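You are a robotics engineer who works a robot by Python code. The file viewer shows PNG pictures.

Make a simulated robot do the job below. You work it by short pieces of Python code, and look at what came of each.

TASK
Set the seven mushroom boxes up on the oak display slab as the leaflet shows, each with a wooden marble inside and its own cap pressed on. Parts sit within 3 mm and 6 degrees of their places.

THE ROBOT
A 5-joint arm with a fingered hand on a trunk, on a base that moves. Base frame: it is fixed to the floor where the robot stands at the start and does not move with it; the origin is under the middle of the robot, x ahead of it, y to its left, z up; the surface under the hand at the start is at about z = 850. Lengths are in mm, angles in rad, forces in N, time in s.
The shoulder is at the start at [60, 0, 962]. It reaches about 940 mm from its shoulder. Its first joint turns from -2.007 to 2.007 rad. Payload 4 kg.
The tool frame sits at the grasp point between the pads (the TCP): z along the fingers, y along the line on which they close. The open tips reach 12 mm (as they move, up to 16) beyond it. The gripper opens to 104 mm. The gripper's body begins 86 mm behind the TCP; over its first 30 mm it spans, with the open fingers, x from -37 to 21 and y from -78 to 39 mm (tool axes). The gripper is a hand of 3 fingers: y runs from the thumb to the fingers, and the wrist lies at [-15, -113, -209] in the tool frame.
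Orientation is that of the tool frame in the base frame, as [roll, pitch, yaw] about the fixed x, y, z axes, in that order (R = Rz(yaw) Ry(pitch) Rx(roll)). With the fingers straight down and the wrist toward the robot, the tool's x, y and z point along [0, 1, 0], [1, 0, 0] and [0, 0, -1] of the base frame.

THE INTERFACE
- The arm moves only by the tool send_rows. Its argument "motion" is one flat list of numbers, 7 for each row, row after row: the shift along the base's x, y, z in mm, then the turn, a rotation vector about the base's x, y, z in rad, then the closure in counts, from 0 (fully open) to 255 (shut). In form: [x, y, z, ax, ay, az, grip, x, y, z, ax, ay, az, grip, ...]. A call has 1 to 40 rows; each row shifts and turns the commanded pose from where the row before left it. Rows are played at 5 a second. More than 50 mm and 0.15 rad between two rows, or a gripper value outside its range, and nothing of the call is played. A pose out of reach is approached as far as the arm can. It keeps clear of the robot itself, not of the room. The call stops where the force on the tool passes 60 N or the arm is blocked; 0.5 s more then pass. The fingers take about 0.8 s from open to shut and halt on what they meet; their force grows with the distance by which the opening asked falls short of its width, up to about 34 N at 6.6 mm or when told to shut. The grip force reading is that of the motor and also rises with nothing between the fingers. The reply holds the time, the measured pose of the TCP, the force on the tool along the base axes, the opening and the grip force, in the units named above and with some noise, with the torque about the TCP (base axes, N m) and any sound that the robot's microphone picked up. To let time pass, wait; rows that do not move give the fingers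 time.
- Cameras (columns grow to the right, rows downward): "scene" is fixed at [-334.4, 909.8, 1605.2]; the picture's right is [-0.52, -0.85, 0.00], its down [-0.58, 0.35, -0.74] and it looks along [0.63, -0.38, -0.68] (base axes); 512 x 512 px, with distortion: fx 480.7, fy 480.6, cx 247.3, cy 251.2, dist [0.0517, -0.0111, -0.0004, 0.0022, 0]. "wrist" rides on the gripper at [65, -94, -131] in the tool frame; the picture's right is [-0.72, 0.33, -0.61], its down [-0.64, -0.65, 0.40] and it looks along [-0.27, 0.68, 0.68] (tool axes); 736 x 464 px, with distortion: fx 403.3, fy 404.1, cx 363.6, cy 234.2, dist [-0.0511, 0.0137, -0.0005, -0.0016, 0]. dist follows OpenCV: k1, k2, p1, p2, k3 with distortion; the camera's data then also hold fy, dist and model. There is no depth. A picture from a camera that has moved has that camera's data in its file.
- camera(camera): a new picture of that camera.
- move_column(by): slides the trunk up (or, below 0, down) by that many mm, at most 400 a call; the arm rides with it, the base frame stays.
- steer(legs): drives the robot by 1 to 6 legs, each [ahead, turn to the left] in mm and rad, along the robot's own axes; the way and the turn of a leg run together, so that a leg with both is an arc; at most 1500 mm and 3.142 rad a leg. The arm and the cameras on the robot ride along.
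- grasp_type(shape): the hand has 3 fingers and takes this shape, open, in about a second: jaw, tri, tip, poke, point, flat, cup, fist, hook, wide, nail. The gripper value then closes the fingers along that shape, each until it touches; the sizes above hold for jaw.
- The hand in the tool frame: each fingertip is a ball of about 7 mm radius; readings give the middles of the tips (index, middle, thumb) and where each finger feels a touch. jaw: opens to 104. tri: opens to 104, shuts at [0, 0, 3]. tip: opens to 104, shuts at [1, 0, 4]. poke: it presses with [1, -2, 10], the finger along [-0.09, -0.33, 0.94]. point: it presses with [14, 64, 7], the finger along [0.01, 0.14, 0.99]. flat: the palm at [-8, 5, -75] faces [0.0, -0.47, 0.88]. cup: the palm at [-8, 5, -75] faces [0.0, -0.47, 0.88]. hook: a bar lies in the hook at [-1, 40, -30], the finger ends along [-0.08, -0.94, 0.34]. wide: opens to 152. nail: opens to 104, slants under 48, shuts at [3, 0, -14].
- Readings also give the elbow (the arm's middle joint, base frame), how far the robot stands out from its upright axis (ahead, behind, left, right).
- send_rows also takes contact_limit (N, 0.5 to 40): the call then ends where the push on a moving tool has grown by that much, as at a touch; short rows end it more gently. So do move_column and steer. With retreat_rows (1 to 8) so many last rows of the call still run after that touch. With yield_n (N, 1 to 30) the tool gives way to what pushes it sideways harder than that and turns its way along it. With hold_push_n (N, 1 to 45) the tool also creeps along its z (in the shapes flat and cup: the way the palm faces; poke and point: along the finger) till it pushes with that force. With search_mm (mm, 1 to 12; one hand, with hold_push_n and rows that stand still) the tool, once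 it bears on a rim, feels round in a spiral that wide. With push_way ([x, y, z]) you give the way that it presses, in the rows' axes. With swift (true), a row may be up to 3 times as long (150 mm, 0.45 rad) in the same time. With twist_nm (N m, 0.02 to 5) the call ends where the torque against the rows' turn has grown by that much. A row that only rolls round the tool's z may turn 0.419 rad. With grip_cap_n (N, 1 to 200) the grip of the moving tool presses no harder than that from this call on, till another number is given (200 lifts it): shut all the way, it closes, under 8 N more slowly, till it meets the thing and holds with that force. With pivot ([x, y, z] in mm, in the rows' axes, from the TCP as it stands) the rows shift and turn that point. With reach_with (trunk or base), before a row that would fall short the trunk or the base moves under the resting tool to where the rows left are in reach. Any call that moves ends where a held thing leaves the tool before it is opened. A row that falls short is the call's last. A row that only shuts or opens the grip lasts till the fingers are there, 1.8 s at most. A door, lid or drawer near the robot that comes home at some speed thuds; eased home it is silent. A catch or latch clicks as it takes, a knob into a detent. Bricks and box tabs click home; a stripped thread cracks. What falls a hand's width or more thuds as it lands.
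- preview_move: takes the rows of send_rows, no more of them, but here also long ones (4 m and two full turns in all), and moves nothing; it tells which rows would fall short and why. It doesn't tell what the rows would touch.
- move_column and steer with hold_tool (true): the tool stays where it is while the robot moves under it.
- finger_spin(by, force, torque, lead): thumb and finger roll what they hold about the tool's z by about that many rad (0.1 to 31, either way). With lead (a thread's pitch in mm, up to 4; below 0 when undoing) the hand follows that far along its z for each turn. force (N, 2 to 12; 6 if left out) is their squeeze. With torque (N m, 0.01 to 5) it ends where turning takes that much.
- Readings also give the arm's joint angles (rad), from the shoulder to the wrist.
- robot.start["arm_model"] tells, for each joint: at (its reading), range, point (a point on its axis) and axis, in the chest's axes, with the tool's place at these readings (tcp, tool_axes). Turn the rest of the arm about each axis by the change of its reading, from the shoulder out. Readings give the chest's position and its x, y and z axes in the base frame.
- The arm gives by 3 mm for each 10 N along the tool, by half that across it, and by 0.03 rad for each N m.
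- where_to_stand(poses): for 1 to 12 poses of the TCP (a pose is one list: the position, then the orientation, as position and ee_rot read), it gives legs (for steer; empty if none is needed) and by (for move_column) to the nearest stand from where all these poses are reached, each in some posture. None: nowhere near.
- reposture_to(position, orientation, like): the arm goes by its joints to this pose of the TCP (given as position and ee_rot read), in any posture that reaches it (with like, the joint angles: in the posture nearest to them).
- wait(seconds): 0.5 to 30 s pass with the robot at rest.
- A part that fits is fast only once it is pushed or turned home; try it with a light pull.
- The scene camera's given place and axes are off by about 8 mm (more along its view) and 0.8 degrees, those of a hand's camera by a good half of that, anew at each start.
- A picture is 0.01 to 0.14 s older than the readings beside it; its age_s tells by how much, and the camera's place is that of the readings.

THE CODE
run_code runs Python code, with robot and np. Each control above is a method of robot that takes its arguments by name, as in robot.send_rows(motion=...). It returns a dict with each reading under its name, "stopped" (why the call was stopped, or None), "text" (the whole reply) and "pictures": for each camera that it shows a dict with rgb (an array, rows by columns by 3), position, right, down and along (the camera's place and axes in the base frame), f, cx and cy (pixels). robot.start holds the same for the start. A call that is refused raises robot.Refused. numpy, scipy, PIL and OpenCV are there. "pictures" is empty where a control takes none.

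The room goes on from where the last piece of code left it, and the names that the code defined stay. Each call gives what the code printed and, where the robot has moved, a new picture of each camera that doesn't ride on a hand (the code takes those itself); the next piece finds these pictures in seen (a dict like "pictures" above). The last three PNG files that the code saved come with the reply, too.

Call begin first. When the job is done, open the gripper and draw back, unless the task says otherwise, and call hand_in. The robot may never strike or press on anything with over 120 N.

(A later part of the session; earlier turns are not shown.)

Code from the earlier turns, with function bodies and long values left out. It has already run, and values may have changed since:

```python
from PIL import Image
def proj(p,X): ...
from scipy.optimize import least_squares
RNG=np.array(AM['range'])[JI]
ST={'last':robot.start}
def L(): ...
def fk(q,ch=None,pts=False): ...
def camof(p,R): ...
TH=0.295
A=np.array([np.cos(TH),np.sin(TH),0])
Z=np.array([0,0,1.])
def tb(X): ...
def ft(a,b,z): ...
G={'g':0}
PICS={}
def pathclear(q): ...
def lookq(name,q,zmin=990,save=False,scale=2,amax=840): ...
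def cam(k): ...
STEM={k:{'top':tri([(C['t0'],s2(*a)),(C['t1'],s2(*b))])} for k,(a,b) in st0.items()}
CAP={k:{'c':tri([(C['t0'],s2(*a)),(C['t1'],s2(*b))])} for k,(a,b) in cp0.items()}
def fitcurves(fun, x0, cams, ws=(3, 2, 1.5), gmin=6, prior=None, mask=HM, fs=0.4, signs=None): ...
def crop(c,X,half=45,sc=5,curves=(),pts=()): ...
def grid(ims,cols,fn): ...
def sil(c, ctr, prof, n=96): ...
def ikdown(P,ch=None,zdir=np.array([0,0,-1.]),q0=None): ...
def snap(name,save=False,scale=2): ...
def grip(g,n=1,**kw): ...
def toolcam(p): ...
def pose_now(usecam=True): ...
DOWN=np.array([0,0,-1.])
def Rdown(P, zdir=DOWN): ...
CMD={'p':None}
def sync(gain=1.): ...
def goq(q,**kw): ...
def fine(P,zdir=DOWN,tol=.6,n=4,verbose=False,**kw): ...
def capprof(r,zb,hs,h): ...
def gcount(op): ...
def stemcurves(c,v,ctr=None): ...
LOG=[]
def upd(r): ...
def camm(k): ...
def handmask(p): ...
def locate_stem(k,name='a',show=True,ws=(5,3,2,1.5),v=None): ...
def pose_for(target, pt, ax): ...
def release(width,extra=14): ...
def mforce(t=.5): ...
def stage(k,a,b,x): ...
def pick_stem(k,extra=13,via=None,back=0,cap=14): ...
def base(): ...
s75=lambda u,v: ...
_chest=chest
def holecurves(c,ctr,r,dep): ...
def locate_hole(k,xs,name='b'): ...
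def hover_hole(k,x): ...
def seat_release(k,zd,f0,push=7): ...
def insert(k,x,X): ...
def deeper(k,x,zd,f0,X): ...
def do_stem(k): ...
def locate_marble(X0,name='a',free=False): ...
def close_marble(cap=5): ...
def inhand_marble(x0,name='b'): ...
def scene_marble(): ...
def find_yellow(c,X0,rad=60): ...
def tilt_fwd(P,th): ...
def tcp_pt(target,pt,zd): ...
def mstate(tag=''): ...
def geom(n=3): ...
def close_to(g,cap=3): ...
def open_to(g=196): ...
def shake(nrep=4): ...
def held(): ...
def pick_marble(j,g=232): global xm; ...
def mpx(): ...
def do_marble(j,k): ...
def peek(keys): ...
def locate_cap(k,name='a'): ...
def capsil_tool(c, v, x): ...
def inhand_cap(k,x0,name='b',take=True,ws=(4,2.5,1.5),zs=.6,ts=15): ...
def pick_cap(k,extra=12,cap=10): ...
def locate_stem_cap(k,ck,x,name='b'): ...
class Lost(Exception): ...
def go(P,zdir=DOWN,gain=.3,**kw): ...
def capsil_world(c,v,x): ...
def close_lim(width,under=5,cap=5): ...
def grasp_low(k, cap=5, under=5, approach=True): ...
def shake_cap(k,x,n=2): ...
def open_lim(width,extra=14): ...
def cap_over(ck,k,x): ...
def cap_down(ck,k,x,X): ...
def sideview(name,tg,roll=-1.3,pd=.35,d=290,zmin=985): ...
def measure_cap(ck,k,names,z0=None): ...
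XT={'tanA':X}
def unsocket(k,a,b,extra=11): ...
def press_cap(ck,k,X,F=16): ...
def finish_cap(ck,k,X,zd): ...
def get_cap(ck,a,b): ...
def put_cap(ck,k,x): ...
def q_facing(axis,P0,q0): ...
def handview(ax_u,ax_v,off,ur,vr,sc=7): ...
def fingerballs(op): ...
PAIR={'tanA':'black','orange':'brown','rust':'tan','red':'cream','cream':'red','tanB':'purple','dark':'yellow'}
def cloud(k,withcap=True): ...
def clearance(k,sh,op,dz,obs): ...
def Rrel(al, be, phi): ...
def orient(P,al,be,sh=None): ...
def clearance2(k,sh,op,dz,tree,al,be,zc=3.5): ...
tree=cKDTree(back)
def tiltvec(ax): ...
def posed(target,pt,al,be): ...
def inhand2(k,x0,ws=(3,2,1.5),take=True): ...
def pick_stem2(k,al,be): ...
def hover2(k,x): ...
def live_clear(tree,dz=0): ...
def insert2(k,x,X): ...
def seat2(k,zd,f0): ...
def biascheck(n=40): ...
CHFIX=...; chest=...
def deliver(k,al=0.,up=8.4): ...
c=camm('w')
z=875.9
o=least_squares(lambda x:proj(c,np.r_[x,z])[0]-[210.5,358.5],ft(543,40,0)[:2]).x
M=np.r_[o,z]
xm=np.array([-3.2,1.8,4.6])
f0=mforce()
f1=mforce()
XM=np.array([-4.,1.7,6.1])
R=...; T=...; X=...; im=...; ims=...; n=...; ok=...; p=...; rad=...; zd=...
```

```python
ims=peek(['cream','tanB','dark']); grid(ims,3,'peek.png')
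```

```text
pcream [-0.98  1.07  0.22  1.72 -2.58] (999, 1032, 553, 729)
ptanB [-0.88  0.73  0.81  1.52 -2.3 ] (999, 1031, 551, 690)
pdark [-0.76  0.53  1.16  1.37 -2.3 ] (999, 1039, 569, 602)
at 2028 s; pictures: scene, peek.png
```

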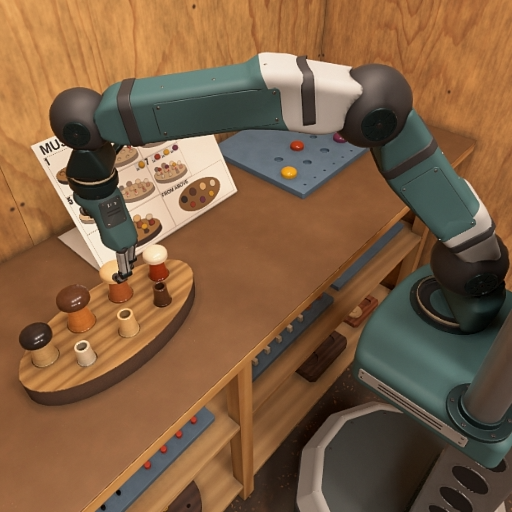

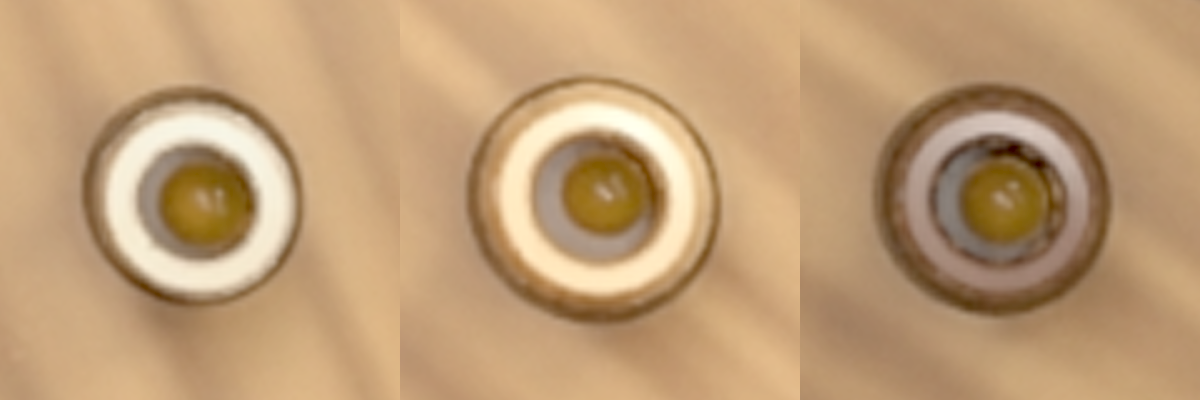

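```python
print(tb(chest()[0]+chest()[1]@[60,0,0]), base())
for k in ['cream','tanB','dark']:
    r=CAP[PAIR[k]]['r']; print(k,PAIR[k],tb(STEM[k]['top']))
    for lat in (314,450,550,650,700,760,820,900):
        print('  ',lat,[[round(clearance2(k,(61,lat),2*r+ex,7.5,tree,al,0),1) for al in (0,.05,.1)] for ex in (0,5)])
```

```text
[  61.83  313.75 1051.5 ] (array([  1.22, 313.91]), 0.298)
cream red [488.78 799.52 931.36]
   314 [[np.float64(-4.4), np.float64(-2.5), np.float64(-0.8)], [np.float64(-6.1), np.float64(-4.2), np.float64(-2.7)]]
   450 [[np.float64(-1.6), np.float64(0.0), np.float64(1.7)], [np.float64(-3.3), np.float64(-1.4), np.float64(-0.1)]]
   550 [[np.float64(3.1), np.float64(4.5), np.float64(6.1)], [np.float64(1.8), np.float64(3.1), np.float64(4.5)]]
   650 [[np.float64(3.8), np.float64(5.2), np.float64(6.5)], [np.float64(2.0), np.float64(3.4), np.float64(4.7)]]
   700 [[np.float64(4.4), np.float64(5.8), np.float64(7.0)], [np.float64(2.8), np.float64(4.1), np.float64(5.3)]]
   760 [[np.float64(6.1), np.float64(7.5), np.float64(8.5)], [np.float64(5.0), np.float64(6.1), np.float64(7.2)]]
   820 [[np.float64(2.8), np.float64(4.9), np.float64(7.0)], [np.float64(1.7), np.float64(3.7), np.float64(5.8)]]
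   900 [[np.float64(1.3), np.float64(3.7), np.float64(5.9)], [np.float64(-0.2), np.float64(2.2), np.float64(4.6)]]
tanB purple [484.48 711.12 939.51]
   314 [[np.float64(8.2), np.float64(10.3), np.float64(12.1)], [np.float64(6.5), np.float64(8.5), np.float64(10.4)]]
   450 [[np.float64(10.8), np.float64(12.8), np.float64(14.6)], [np.float64(9.2), np.float64(11.1), np.float64(12.9)]]
   550 [[np.float64(16.4), np.float64(18.1), np.float64(19.6)], [np.float64(14.9), np.float64(16.6), np.float64(18.1)]]
   650 [[np.float64(17.1), np.float64(18.5), np.float64(19.9)], [np.float64(15.9), np.float64(17.3), np.float64(18.5)]]
   700 [[np.float64(14.0), np.float64(15.6), np.float64(17.2)], [np.float64(12.9), np.float64(14.3), np.float64(15.8)]]
   760 [[np.float64(11.6), np.float64(13.5), np.float64(15.3)], [np.float64(10.2), np.float64(11.9), np.float64(13.6)]]
   820 [[np.float64(11.1), np.float64(13.1), np.float64(15.0)], [np.float64(9.5), np.float64(11.4), np.float64(13.1)]]
   900 [[np.float64(12.7), np.float64(14.6), np.float64(16.5)], [np.float64(11.1), np.float64(12.9), np.float64(14.6)]]
dark yellow [493.43 624.02 935.38]
   314 [[np.float64(5.2), np.float64(7.3), np.float64(9.2)], [np.float64(3.6), np.float64(5.7), np.float64(7.5)]]
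   450 [[np.float64(11.8), np.float64(13.4), np.float64(15.2)], [np.float64(10.4), np.float64(12.1), np.float64(13.6)]]
   550 [[np.float64(10.2), np.float64(11.0), np.float64(11.7)], [np.float64(9.8), np.float64(10.4), np.float64(11.1)]]
   650 [[np.float64(3.0), np.float64(4.1), np.float64(5.2)], [np.float64(1.8), np.float64(2.8), np.float64(4.0)]]
   700 [[np.float64(0.6), np.float64(1.9), np.float64(3.3)], [np.float64(-0.8), np.float64(0.4), np.float64(1.6)]]
   760 [[np.float64(-0.6), np.float64(0.8), np.float64(2.3)], [np.float64(-2.4), np.float64(-0.9), np.float64(0.4)]]
   820 [[np.float64(-0.4), np.float64(1.1), np.float64(2.7)], [np.float64(-2.2), np.float64(-0.8), np.float64(0.5)]]
   900 [[np.float64(1.7), np.float64(3.2), np.float64(4.6)], [np.float64(-0.1), np.float64(1.2), np.float64(2.6)]]
at 2028 s; pictures: none, as the robot has not moved
```

```python
def open_small(width,extra=6):
    gs=[gcount(width-5),gcount(width),gcount(width+extra),gcount(width+extra),gcount(width+extra)]
    r=upd(robot.send_rows(motion=sum([[0,0,0,0,0,0,float(g)] for g in gs],[]))); G['g']=gs[-1]; print('opened',r['opening'],r['fingertips'],r.get('touch'),'clear',live_clear(tree)); return r
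def finish_cap(ck,k,X,zd,extra=6):
    open_small(2*CAP[ck]['r'],extra); press_cap(ck,k,X); XT[k]=X
q=ikdown(ft(480,450,1080))[0]; print(pathclear(q))
if pathclear(q)[1]>995 and pathclear(q)[0]>35:
    goq(q); sync()
    x,ims=get_cap('purple',636,-98); print(x); grid(ims,2,'c.png')
```

```text
(216, 1037, 572, 431)
cap purple shift [ 0.28 -0.76] e 0.15 n 85
STOP stopped in row 9: the force on the tool changed by as much as was asked; the commanded pose now lies on the row's line, as far along as the tool got
cap in tool [-2.4  -0.65 11.43] [None, [-9.2, 35.4, 11.6], None]
closed: open 41.1 gf 6.4 F [0.2, 0.0, 1.2] tips [[6.3, 27.7, 4.5], [-11.2, 29.1, 4.0], [-0.2, -27.1, 2.9]] [[5.6, 22.2, 3.5], [-8.8, 22.4, 5.2], [-1.0, -22.0, 3.6]]
in hand purple [-2.5   1.3  10.92] tilt [-0.11 -1.47] e 0.14 38 | touch centre [-1.06  1.25] z [4.1 3.8 4. ] open 41.2 gf 5.6
STOP stopped in row 7: the force on the tool changed by as much as was asked; the commanded pose now lies on the row's line, as far along as the tool got
set down at [635.48 -95.63 875.32]
cap purple shift [ 0.12 -0.83] e 0.11 n 77
cap in tool [-3.09  1.2   7.39] None
closed: open 41.3 gf 6.3 F [-0.2, 0.2, -0.5] tips [[6.0, 27.3, 4.2], [-10.6, 28.3, 3.1], [-0.3, -26.7, 3.2]] [[4.9, 21.3, 3.8], [-9.8, 23.1, 2.5], [-1.3, -20.7, 2.0]]
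in hand purple [-3.75  1.37  7.48] tilt [1.71 2.69] e 0.07 37 | touch centre [-6.15  1.11] z [3.8 2.5 2. ] open 41.3 gf 6.3
in hand purple [-3.36  1.12  7.29] tilt [1.27 1.09] e 0.06 34 | touch centre [-2.29  1.19] z [3.2 2.2 2.7] open 41.5 gf 6.3
in hand purple [-4.3  1.4  7.4] tilt [1.43 1.34] e 0.06 35 | touch centre [-4.56  1.2 ] z [3.2 1.8 1.9] open 41.1 gf 6.5
     2080.9 [[6.0, 27.3, 4.2], [-11.1, 28.1, 2.9], [-1.5, -27.0, 3.5]]
in hand purple [-3.85  1.24  7.4 ] tilt [1.44 1.41] e 0.07 35 | touch centre [-3.11  0.82] z [3.  2.  1.9] open 41.1 gf 5.8
     2085.2 [[6.0, 27.3, 4.2], [-11.1, 28.1, 2.9], [-0.2, -27.6, 2.9]]
[-3.85  1.24  7.4  25.14 24.58]
at 2085 s; pictures: scene, c.png
```

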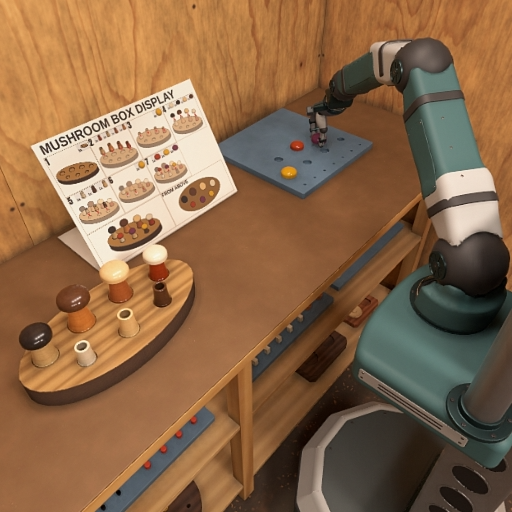

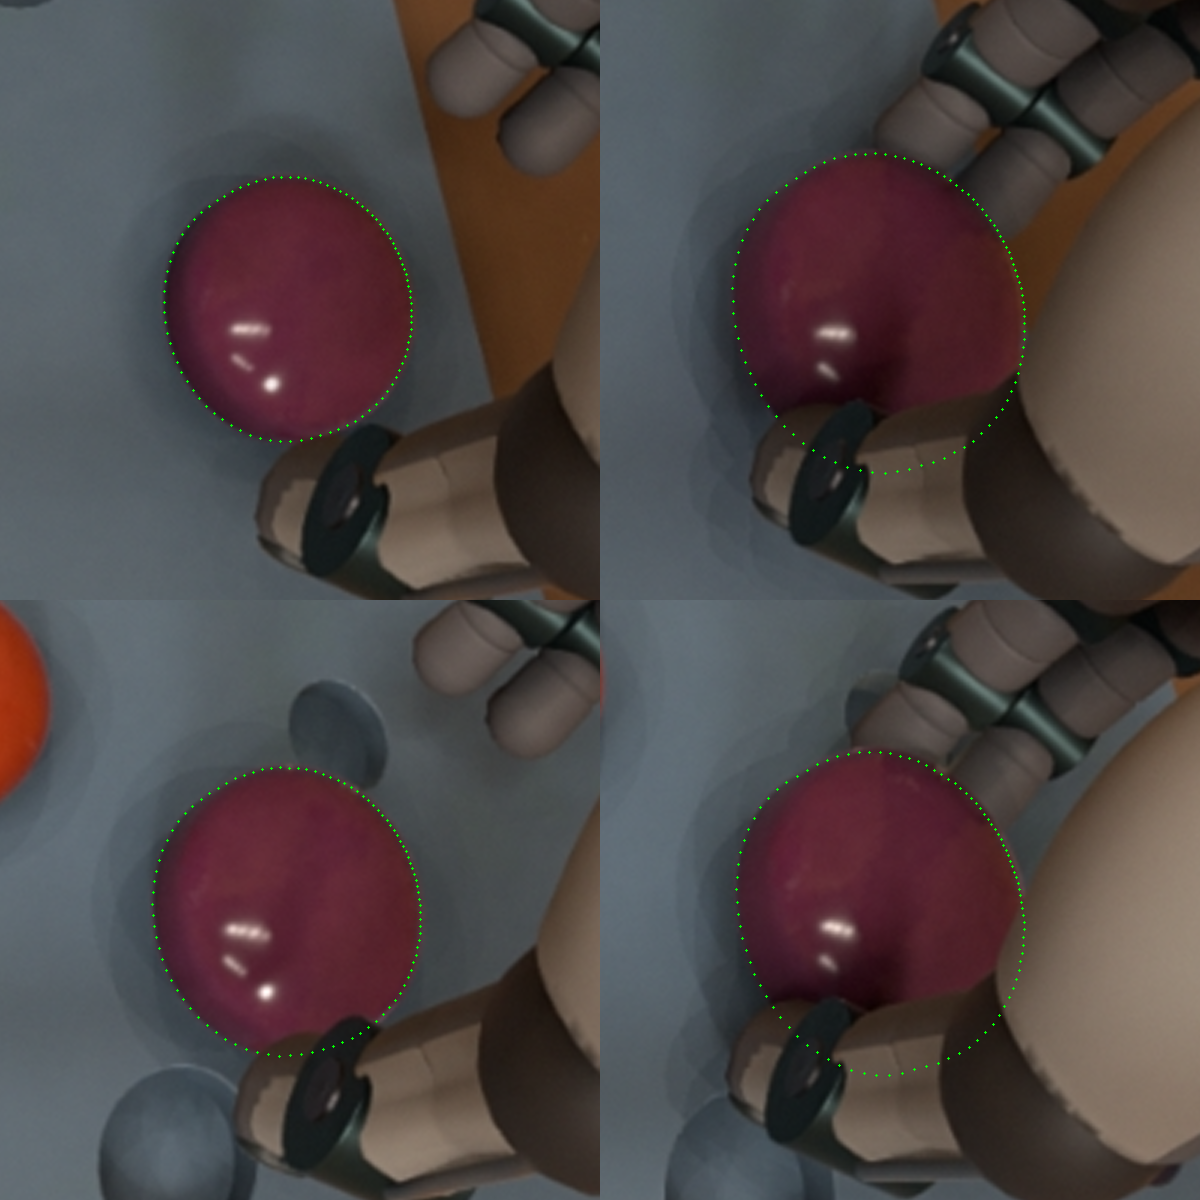

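```python
ck,k='purple','tanB'
x,X,ims=cap_over(ck,k,x)
if x is not None:
    print('X-top',X-STEM[k]['top'])
    x,zd,f0,d,im=cap_down(ck,k,x,X); ims.append(im); ST.update(x=x,X=X,zd=zd,f0=f0); print('clear',live_clear(tree),L()['touch'])
grid(ims,3,'c.png')
```

```text
in hand purple [-4.07  1.36  7.36] tilt [1.45 1.33] e 0.07 35 | touch centre [-3.01  1.04] z [2.5 2.  1.8] open 41.1 gf 6.4
locate tanB shift [ 0.81 -0.26] e 0.19 n 133
locate tanB shift [ 0.58 -0.24] e 0.23 n 101
in hand purple [-4.11  1.42  7.45] tilt [1.49 1.88] e 0.09 35 | touch centre [-4.03  0.99] z [2.3 2.2 2.8] open 41.1 gf 5.9
X-top [ 0.7  -0.25  0.  ]
in hand purple [-4.11  1.42  7.28] tilt [1.21 1.65] e 0.08 34 | touch centre [-0.65  1.08] z [3.  2.3 2.2] open 41.1 gf 6.8
cap - rim [ 0.05  0.34 10.49]
STOP stopped in row 13: the force on the tool changed by as much as was asked; the commanded pose now lies on the row's line, as far along as the tool got
cap - rim [-0.54  0.85 -0.37] F [0.67 0.77 0.7 ] M [-0.01, -0.02, 0.01]
in hand purple [-4.75  2.13  7.04] tilt [0.7 0.7] e 0.07 33 | touch centre [-3.94  1.03] z [2.6 2.3 2.4] open 41.1 gf 6.0
clear 10.9 [[5.1, 22.0, 2.6], [-10.5, 22.6, 2.3], [-0.9, -21.2, 2.4]]
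at 2113 s; pictures: scene, c.png
```

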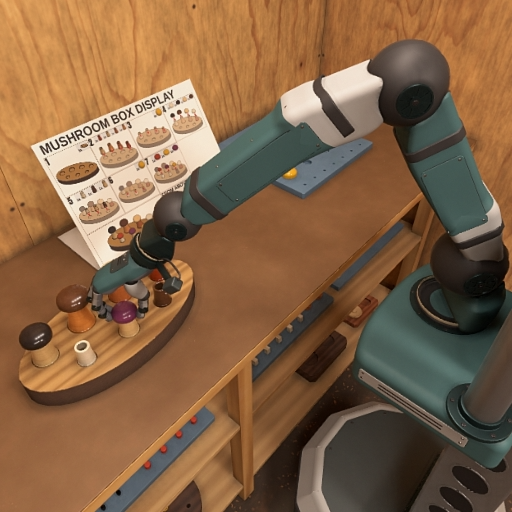

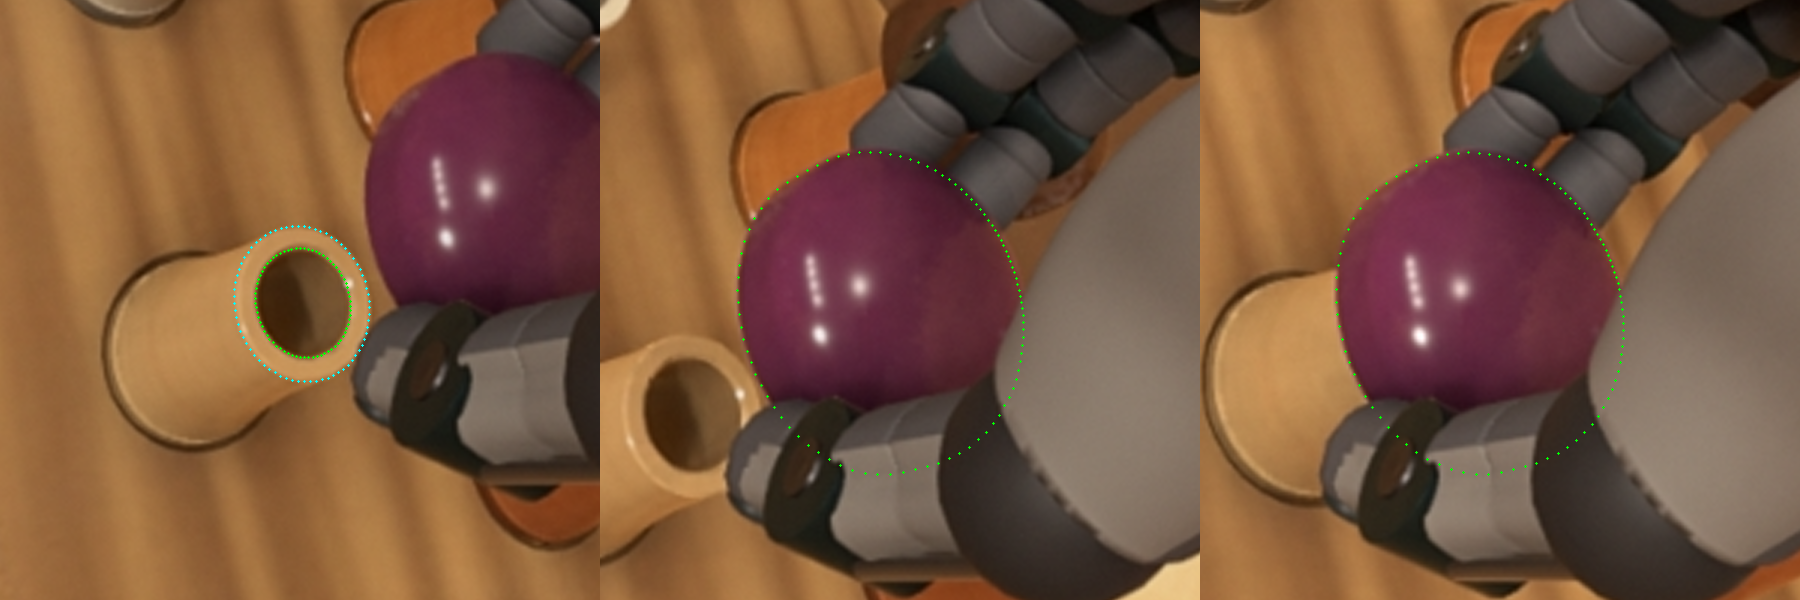

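```python
finish_cap(ck,k,X,zd); print([ (e['t'],e.get('heard')) for e in LOG[-40:] if e.get('heard')])
```

```text
[t=2114.6] {'heard': 'snap'}
opened 51.8 [[6.2, 33.6, 4.1], [-10.3, 35.1, 3.9], [-0.2, -33.9, 3.3]] None clear 6.5
STOP stopped in row 10: the force on the tool changed by as much as was asked; the commanded pose now lies on the row's line, as far along as the tool got
 contact z-T -0.0 [-0.03 -0.36  0.98]
  z-T -0.1 [0.61 0.13 4.03]
  z-T -0.5 [0.83 0.63 9.51]
  z-T -1.4 [ 0.33  0.9  15.38]
  z-T -1.3 [ 0.06 -0.55 20.68]
[(2114.6, 'snap')]
at 2133 s; pictures: scene
```

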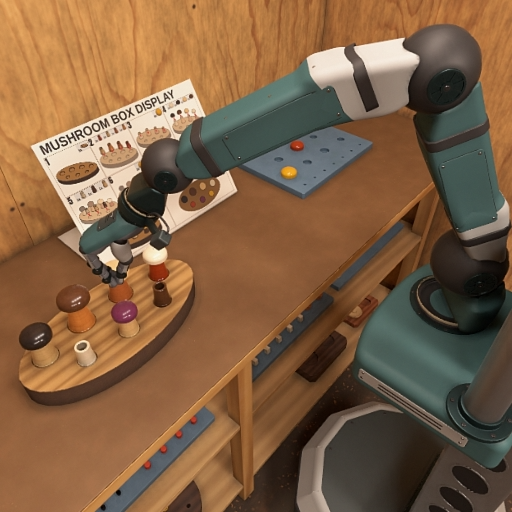

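```python
x,ims=get_cap('red',598,-38); print(x)
if x is not None:
    go(np.r_[CMD['p'][:2],915],step=12); go(ft(550,20,915),step=18,gain=0); go(ft(545,200,915),step=18,gain=0); go(ft(545,385,885),step=18)
    x,im=inhand_cap('red',x); ims.append(im)
    T=tcp_pt(ft(545,385,856.3),x[:3],DOWN); go(T+[0,0,6],step=8)
    r=go(T-[0,0,3],step=1.2,ease=False,contact_limit=2,gain=0); p,R=pose_now(); c=p+R@x[:3]; print('set down at',tb(c))
    open_lim(2*CAP['red']['r']); go(CMD['p']+[0,0,40],step=10); CAP['red']['c']=np.r_[c[:2],856.3]
    X,ok,im=locate_cap('red'); ims.append(im)
    if ok: CAP['red']['c']=X
grid(ims,3,'c.png')
```

```text
cap red shift [ 1.09 -0.21] e 0.09 n 85
STOP stopped in row 9: the force on the tool changed by as much as was asked; the commanded pose now lies on the row's line, as far along as the tool got
cap in tool [-2.    1.08 11.48] None
closed: open 41.4 gf 0.1 F [-0.3, 0.1, 0.7] tips [[6.1, 27.9, 4.0], [-10.6, 28.4, 4.2], [-0.2, -29.6, 3.0]] [None, None, [4.3, -33.6, 12.4]]
in hand red [-0.64 -4.09  8.68] tilt [-0.37  0.15] e 0.19 43 | touch centre [-6.34 -0.83] z [2.8 3.9 4.7] open 30.9 gf 4.8
STOP stopped in row 6: the force on the tool changed by as much as was asked; the commanded pose now lies on the row's line, as far along as the tool got
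set down at [599.27 -38.27 879.99]
cap red shift [ 2.95 -3.44] e 0.21 n 80
None
at 2162 s; pictures: scene, c.png
```

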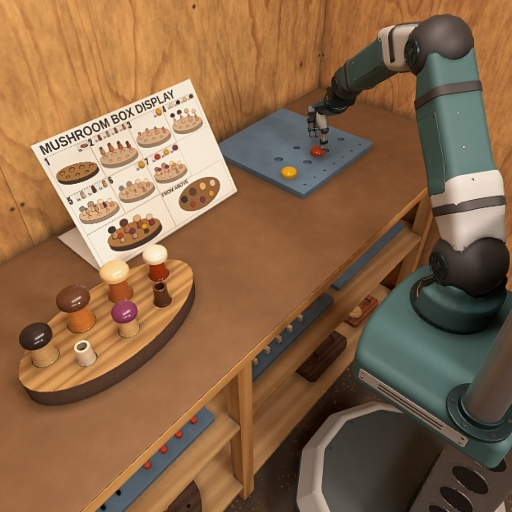

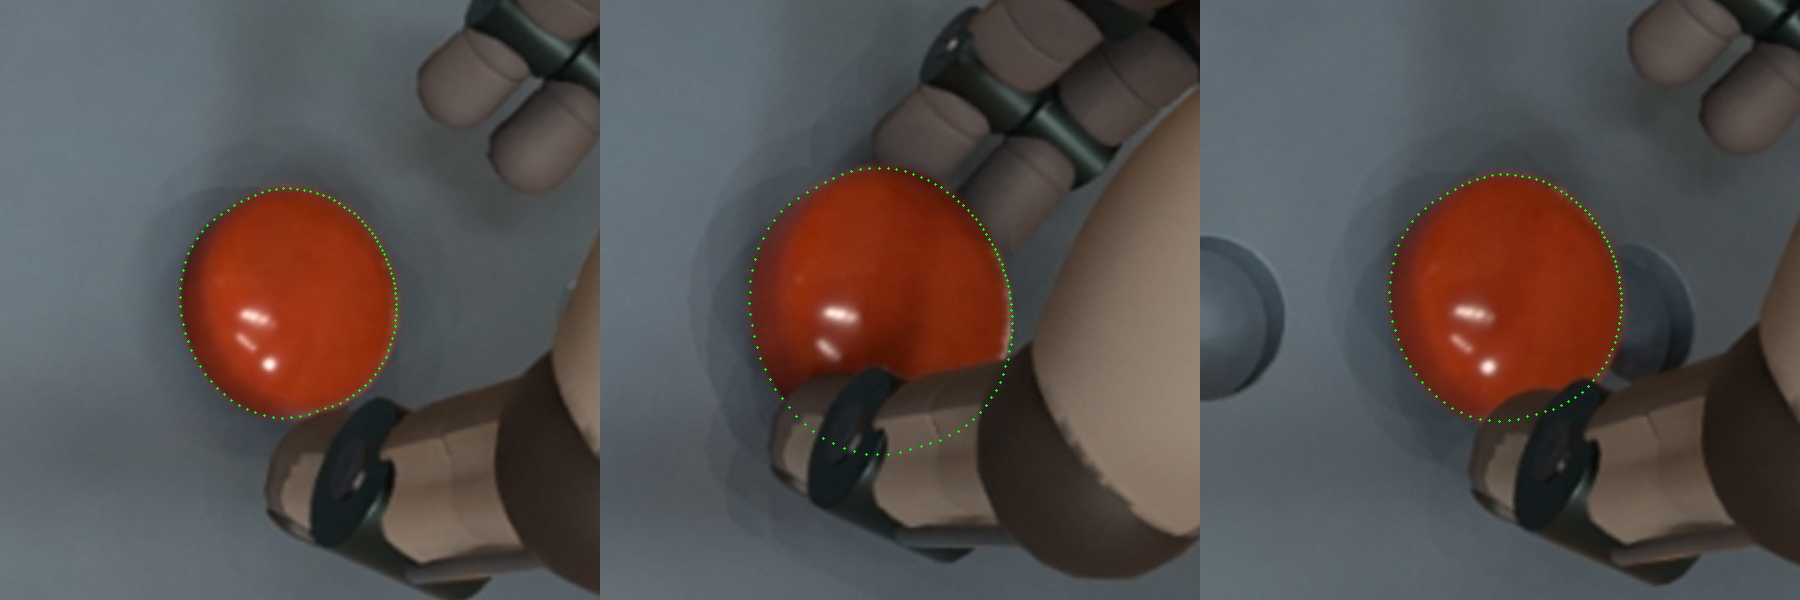

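```python
CAP['red']['c']=CAP['red']['c']+[2.95,-3.44,0]
x,ims=grasp_low('red',cap=6,under=10,approach=False)
if x is not None:
    x,i2=shake_cap('red',x,2); ims+=i2[-1:]
print(x); grid(ims,2,'c.png')
```

```text
cap red shift [-0. -0.] e 0.25 n 80
cap in tool [-2.52  1.81  6.62] None
closed: open 34.2 gf 5.9 F [-0.7, 0.4, -0.2] tips [[6.2, 23.7, 4.0], [-11.6, 23.3, 3.9], [-0.2, -24.4, 3.4]] [[3.8, 18.8, 3.2], [-8.9, 18.4, 3.3], [0.8, -18.3, 2.5]]
in hand red [-2.73  1.44  6.56] tilt [-0.19  0.22] e 0.13 34 | touch centre [-2.49  0.38] z [3.2 3.3 2.5] open 34.2 gf 5.9
in hand red [-3.17  1.26  6.59] tilt [-0.2   0.74] e 0.1 33 | touch centre [-3.8  0.7] z [3.2 3.4 2.5] open 33.3 gf 5.8
in hand red [-2.81  0.81  6.05] tilt [-0.48  0.56] e 0.11 34 | touch centre [-3.26  0.53] z [2.8 2.9 1.8] open 33.3 gf 5.9
     2176.1 [[6.2, 23.7, 4.0], [-11.6, 23.3, 3.9], [-0.1, -24.1, 2.8]]
in hand red [-2.7   0.66  5.97] tilt [-0.42 -0.44] e 0.08 33 | touch centre [-4.04  0.74] z [3.9 2.7 2.2] open 32.4 gf 6.2
     2180.6 [[6.2, 23.7, 4.0], [-11.6, 23.3, 3.9], [-0.1, -24.1, 2.8]]
[-2.7   0.66  5.97 -7.39 -7.72]
at 2181 s; pictures: scene, c.png
```

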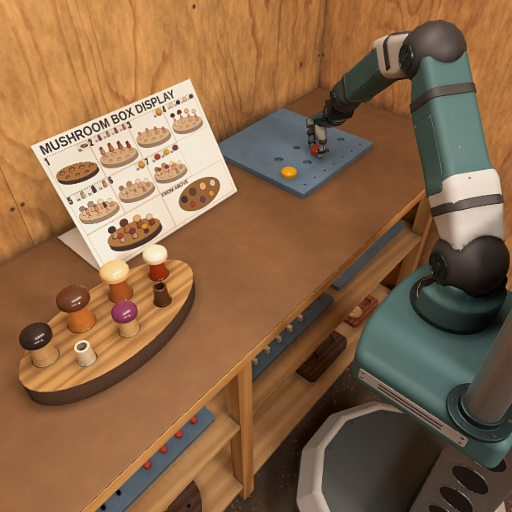

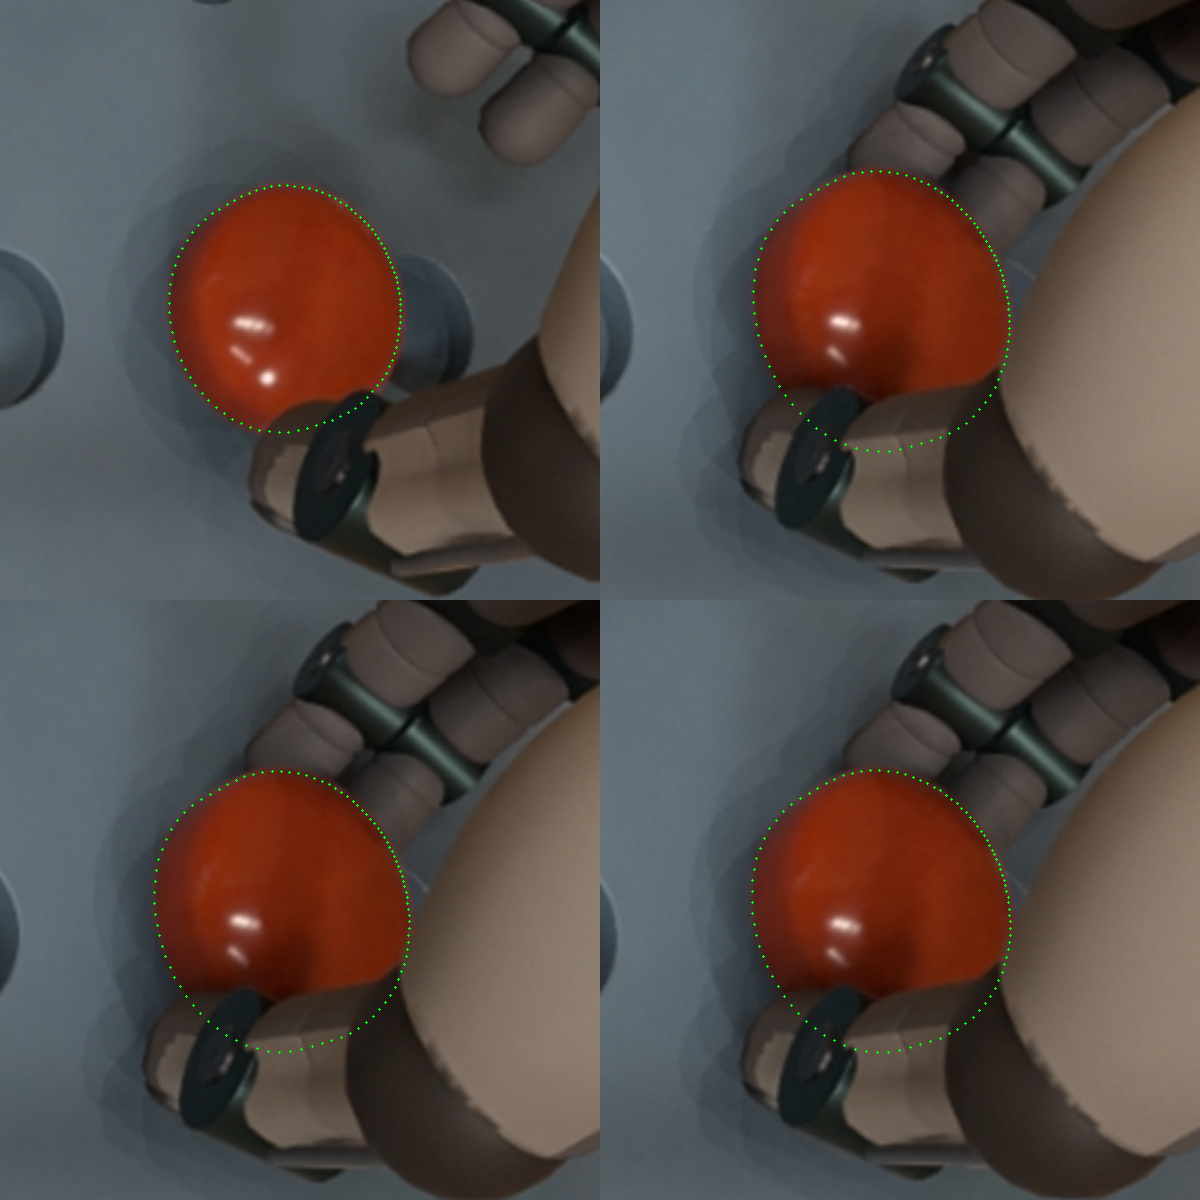

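```python
go(np.r_[CMD['p'][:2],900],step=12); go(ft(545,20,905),step=18,gain=0); go(ft(540,200,905),step=18,gain=0); go(ft(545,385,880),step=18)
x,im=inhand_cap('red',x); ims=[im]
T=tcp_pt(ft(545,385,856.3),x[:3],DOWN); go(T+[0,0,6],step=8)
r=go(T-[0,0,3],step=1.2,ease=False,contact_limit=2,gain=0); p,R=pose_now(); c=p+R@x[:3]; print('set down at',tb(c))
open_lim(2*CAP['red']['r']); go(CMD['p']+[0,0,40],step=10); CAP['red']['c']=np.r_[c[:2],856.3]
X,ok,im=locate_cap('red'); ims.append(im)
if ok: CAP['red']['c']=X
grid(ims,3,'c.png')
```

```text
in hand red [-2.02 -0.57  4.02] tilt [-0.53 -0.72] e 0.08 31 | touch centre [-3.68  0.66] z [2.4 3.  2.3] open 32.9 gf 6.0
STOP stopped in row 6: the force on the tool changed by as much as was asked; the commanded pose now lies on the row's line, as far along as the tool got
set down at [544.82 385.16 858.66]
cap red shift [ 0.86 -0.55] e 0.33 n 76
at 2197 s; pictures: scene, c.png
```

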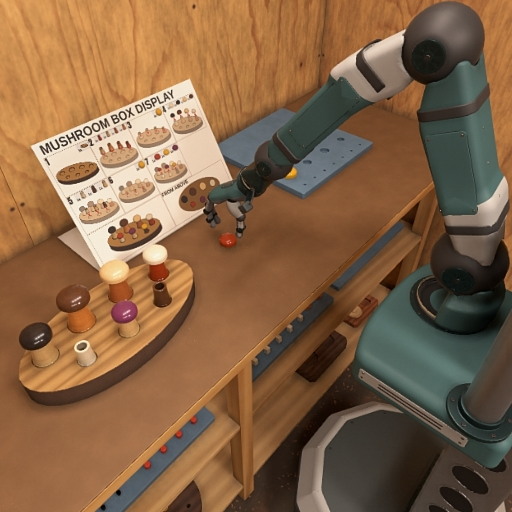

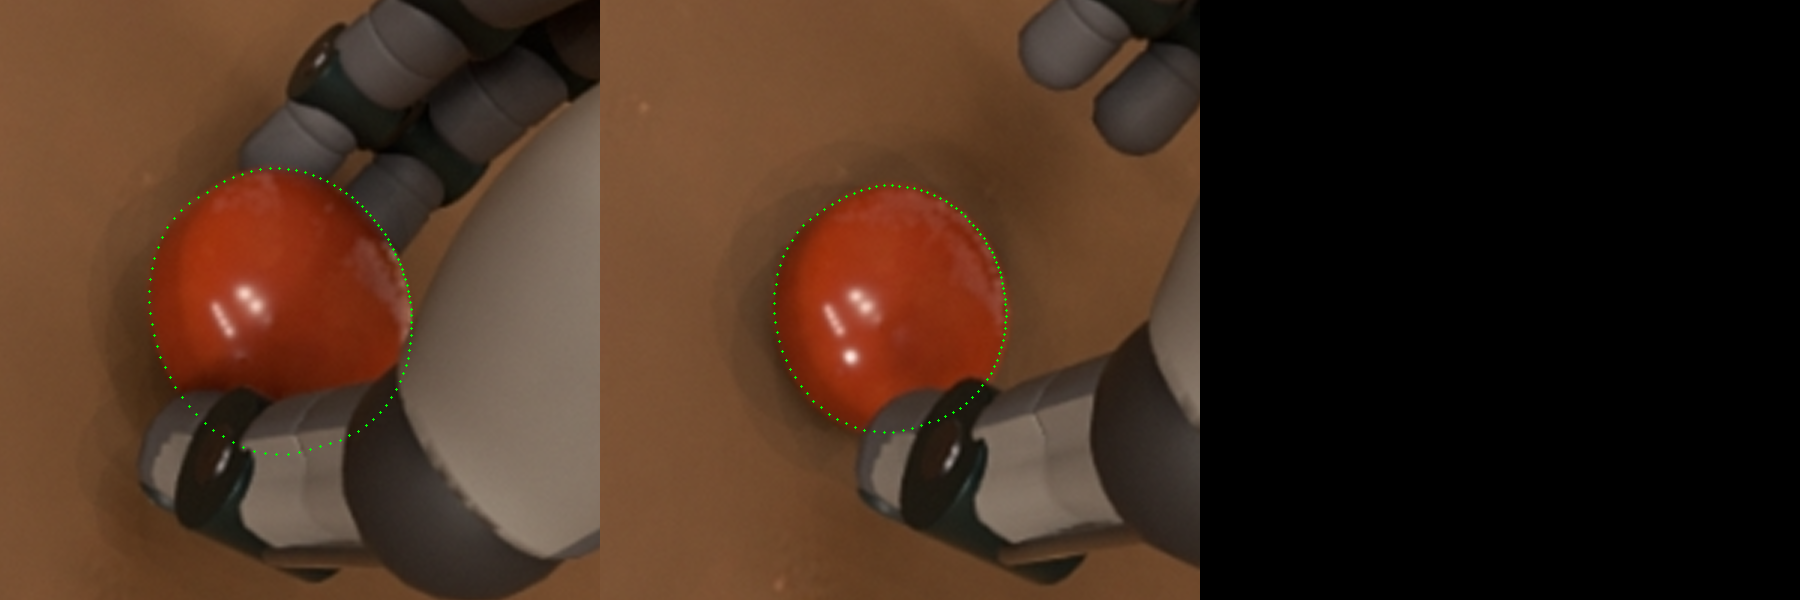

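```python
v=CAP['red']; ca=camm('a'); cb=toolcam(PICS['b']); cb['mask']=handmask(PICS['b'])
def fr(x,c): return [sil(c,x[:2],capprof(x[2],856.3,v['hs'],v['h']))]
print(fitcurves(fr,np.r_[v['c'][:2],v['r']],[ca],ws=(4,2.5,1.5),gmin=4))
def fr2(x,c): return capsil_tool(c,dict(v,r=x[2]),np.r_[x[:2],6.4,0,0])
print(fitcurves(fr2,np.r_[-3,1,v['r']],[cb],ws=(4,2.5,1.5),gmin=4))
print(CHFIX,_chest(),L()['robot x, y, heading'],L().keys())
biascheck(60)
print(np.unique(np.array([e['chest position'] for e in LOG[-300:]]),axis=0)[:10])
```

```text
(array([410.2 , 526.07,  19.94]), np.float64(0.16331051737982355), 75)
(array([-3.39,  0.99, 20.26]), np.float64(0.08516408368802583), 29)
{'c': array([ -89.4,  300.5, 1051.5]), 'R': array([[ 0.96, -0.29, -0.  ],
       [ 0.29,  0.96,  0.  ],
       [-0.  , -0.  ,  1.  ]])} (array([ -89.9,  300.8, 1052.6]), array([[ 0.96, -0.29, -0.  ],
       [ 0.29,  0.96,  0.  ],
       [ 0.  , -0.  ,  1.  ]])) [-90.1, 300.6, 0.298] dict_keys(['stopped', 'text', 't', 'position', 'ee_rot', 'wrist_force', 'wrist_torque', 'opening', 'grip_force', 'shape', 'fingertips', 'joint angles', 'elbow', "joints allow a turn about the tool's z of", 'trunk travel left (down, up)', 'robot x, y, heading', 'stands out', 'chest position', 'chest axes', 'pictures'])
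read - fk [-0.82 -0.6  -0.69] [0.79 0.69 0.84] [-89.9, 300.8, 1052.6] [-90.1, 300.6, 0.298]
[[ -90.9  299.4 1052.8]
 [ -90.8  299.4 1052.7]
 [ -90.7  299.9 1052.8]
 [ -90.6  299.8 1052.7]
 [ -90.   300.8 1052.6]
 [ -89.9  300.8 1052.6]
 [ -89.8  300.7 1052.5]
 [ -89.8  300.8 1052.5]
 [ -89.8  300.8 1052.6]
 [ -89.8  300.9 1052.6]]
at 2197 s; pictures: none, as the robot has not moved
```

```python
CAP['red']['r']=20.0
last=None
for e in LOG[-700:]:
    c=(tuple(e['chest position']),tuple(e['robot x, y, heading']))
    if last is None or np.abs(np.array(c[0])-last).max()>.45: print(e['t'],c); last=np.array(c[0])
print(L()['stands out'])
go(np.r_[CMD['p'][:2],1000]); go(ft(480,385,1080)); 
qf=np.array([-0.3,-0.1,1.5,1.05,0]); print(pathclear(qf), tb(fk(qf)[0]))
goq(qf); print(L()['stands out'],base())
```

```text
1085.0 ((-89.0, 301.1, 1052.8), (-90.1, 300.7, 0.298))
1250.9 ((-90.0, 299.3, 1051.8), (-90.1, 300.7, 0.298))
1252.3 ((-90.2, 298.8, 1051.8), (-90.1, 300.7, 0.298))
1254.9 ((-91.1, 298.9, 1051.6), (-90.1, 300.7, 0.298))
1256.9 ((-90.3, 301.3, 1051.2), (-90.1, 300.7, 0.298))
1330.3 ((-90.0, 301.8, 1051.4), (-90.1, 300.7, 0.298))
1353.7 ((-90.5, 301.0, 1051.4), (-90.1, 300.7, 0.298))
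1355.0 ((-91.0, 301.0, 1051.9), (-90.1, 300.7, 0.298))
1357.6 ((-90.9, 298.9, 1052.1), (-90.1, 300.7, 0.298))
1360.4 ((-89.5, 301.8, 1051.3), (-90.1, 300.7, 0.298))
1460.2 ((-89.8, 301.3, 1051.3), (-90.1, 300.7, 0.298))
1461.8 ((-91.4, 300.8, 1051.8), (-90.1, 300.7, 0.298))
1466.1 ((-91.2, 299.2, 1052.0), (-90.1, 300.7, 0.298))
1469.9 ((-91.1, 301.1, 1053.0), (-90.1, 300.7, 0.298))
1566.7 ((-90.5, 300.3, 1051.3), (-90.1, 300.7, 0.298))
1570.8 ((-88.5, 300.9, 1053.1), (-90.1, 300.7, 0.298))
1638.3 ((-88.9, 300.4, 1053.1), (-90.1, 300.7, 0.298))
1642.0 ((-88.5, 301.0, 1053.1), (-90.1, 300.7, 0.298))
2126.4 ((-88.8, 300.5, 1053.2), (-90.1, 300.7, 0.298))
2127.7 ((-90.7, 299.9, 1052.8), (-90.1, 300.6, 0.298))
2129.2 ((-90.9, 299.4, 1052.8), (-90.1, 300.7, 0.298))
2132.0 ((-89.8, 300.9, 1052.6), (-90.1, 300.6, 0.298))
[613.0, 286.0, 326.0, 326.0]
(219, 1070, 588, 367) [ 504.75  469.03 1286.65]
[573.0, 286.0, 326.0, 326.0] (array([  1.19, 313.81]), 0.298)
at 2202 s; pictures: scene
```

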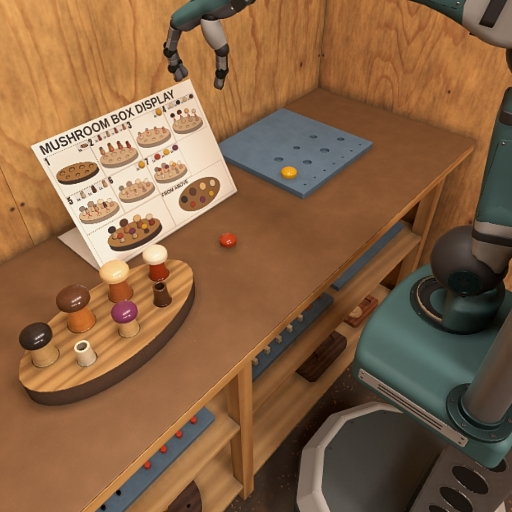

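```python
SC=np.array([-334.4,909.8,1605.2]); print(tb(SC))
def lookat(target,q0,px=(260,200)):
    def f(q):
        p,R=fk(q); c=camof(p,R); d=target-c['position']; d/=np.linalg.norm(d)
        dd=np.array([(px[0]-363.6)/403,(px[1]-234.2)/403,1]); dd/=np.linalg.norm(dd)
        w=dd[0]*np.array(c['right'])+dd[1]*np.array(c['down'])+dd[2]*np.array(c['along'])
        return np.r_[(d-w)*30,(q-q0)*[1,4,4,1,.5]]
    return least_squares(f,q0,bounds=(RNG[:,0]+.1,RNG[:,1]-.1)).x
q1=lookat(SC-[0,0,100],np.array([-.7,-.3,1.7,0.,0])); p,R=fk(q1); print(q1,tb(p),pathclear(q1),tb(camof(p,R)['position']))
q2=lookat(ft(-50,1100,0),np.array([-1.2,-.1,1.5,1.,0])); p,R=fk(q2); print(q2,tb(p),tb(camof(p,R)['position']))
print(RNG)
```

```text
[ -55.44  967.72 1605.2 ]
Traceback (most recent call last):
  File "code129", line 9, in <module>
    q1=lookat(SC-[0,0,100],np.array([-.7,-.3,1.7,0.,0])); p,R=fk(q1); print(q1,tb(p),pathclear(q1),tb(camof(p,R)['position']))
  File "code129", line 8, in lookat
    return least_squares(f,q0,bounds=(RNG[:,0]+.1,RNG[:,1]-.1)).x
           ~~~~~~~~~~~~~^^^^^^^^^^^^^^^^^^^^^^^^^^^^^^^^^^^^^^^
ValueError: Initial guess is outside of provided bounds
at 2202 s; pictures: none, as the robot has not moved
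```

```python
print(RNG)
cl=lambda q:np.clip(np.array(q,float),RNG[:,0]+.11,RNG[:,1]-.11)
q1=lookat(SC-[0,0,100],cl([-.7,-.1,1.5,0.,0])); p,R=fk(q1); c=camof(p,R); print(q1,tb(p),pathclear(q1),tb(c['position']),proj(c,SC))
q2=lookat(ft(-50,1100,0),cl([-1.2,-.1,1.5,1.,0])); p,R=fk(q2); c=camof(p,R); print(q2,tb(p),tb(c['position']),proj(c,ft(-50,1100,0)))
```

```text
[[-1.95  1.95]
 [-0.31  2.71]
 [ 0.03  2.57]
 [-2.01  2.01]
 [-3.    3.  ]]
[-1.63 -0.09  1.51  0.04  0.06] [   6.46  898.93 1479.81] (999, 1274, 583, 446) [ -47.45  734.34 1468.84] [[357.2   74.85]]
[-1.65 -0.08  1.53  1.42 -0.09] [  15.93  697.09 1236.85] [ -44.74  646.12 1391.25] [[259.75 199.84]]
at 2202 s; pictures: none, as the robot has not moved
```

```python
def best(target,q0s,q3s):
    B=None
    for a in q0s:
        for b in q3s:
            for ro in np.arange(-2.6,2.61,.1):
                q=np.array([a,-.1,1.5,b,ro]); p,R=fk(q); c=camof(p,R)
                if (target-c['position'])@c['along']<50: continue
                u=proj(c,target)[0]; s=np.linalg.norm(u-(230,200))+abs(ro)*15
                if B is None or s<B[0]: B=(s,q,u,tb(p))
    return B
B1=best(SC-[0,0,150],[-1.0],np.arange(-.2,1.3,.15)); B2=best(ft(-50,1050,100),[-1.2],np.arange(.3,1.8,.15)); print(B1,B2)
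for n,B in (('l1',B1),('l2',B2)):
    lookq(n,B[1],zmin=1150); print(proj(cam(n),SC))
Image.fromarray(np.vstack([PICS['l1']['rgb'],PICS['l2']['rgb']])).resize((1104,1392)).save('l.png')
```

```text
(np.float64(1058.19361779703), array([-1. , -0.1,  1.5,  0.4, -2.6]), array([1230.06,  396.58]), array([ 399.38,  786.98, 1459.  ])) (np.float64(87.64313112245969), array([-1.2, -0.1,  1.5,  1.5,  0. ]), array([162.5, 144.1]), array([ 179.28,  662.81, 1253.35]))
Traceback (most recent call last):
  File "code131", line 13, in <module>
    lookq(n,B[1],zmin=1150); print(proj(cam(n),SC))
    ~~~~~^^^^^^^^^^^^^^^^^^
  File "code12", line 11, in lookq
    pc=pathclear(q); print(name,q,pc)
  File "code11", line 4, in pathclear
    H=np.concatenate([p+HANDPTS@R.T for p,R in ps]); t=tb(H)
                                                       ~~^^^
  File "code5", line 4, in tb
    def tb(X): X=np.array(X,float); return np.stack([X@A,X@B,X@Z],-1)
                                                         ~^~
ValueError: setting an array element with a sequence. The requested array has an inhomogeneous shape after 1 dimensions. The detected shape was (4,) + inhomogeneous part.
at 2202 s; pictures: none, as the robot has not moved
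```

```python
B=np.array([-np.sin(TH),np.cos(TH),0]); print(A,B,Z,base())
for n_,q_ in (('l2',np.array([-1.2,-.1,1.5,1.5,0])),('l1',np.array([-1.15,-.1,1.35,.35,0]))):
    lookq(n_,q_,zmin=1150); print(proj(cam(n_),SC),tb(cam(n_)['position']))
Image.fromarray(np.vstack([PICS['l1']['rgb'],PICS['l2']['rgb']])).resize((1104,1392)).save('l.png')
```

```text
[0.96 0.29 0.  ] [-0.29  0.96  0.  ] [0. 0. 1.] (array([  1.19, 313.81]), 0.298)
l2 [-1.2 -0.1  1.5  1.5  0. ] (999, 1218, 583, 446)
[[ 295.66 1292.01]] [ 104.37  654.96 1411.34]
l1 [-1.15 -0.1   1.35  0.35  0.  ] (999, 1218, 307, 604)
[[-3600.45 -5588.18]] [ 147.29  711.59 1506.36]
at 2209 s; pictures: scene, l.png
```

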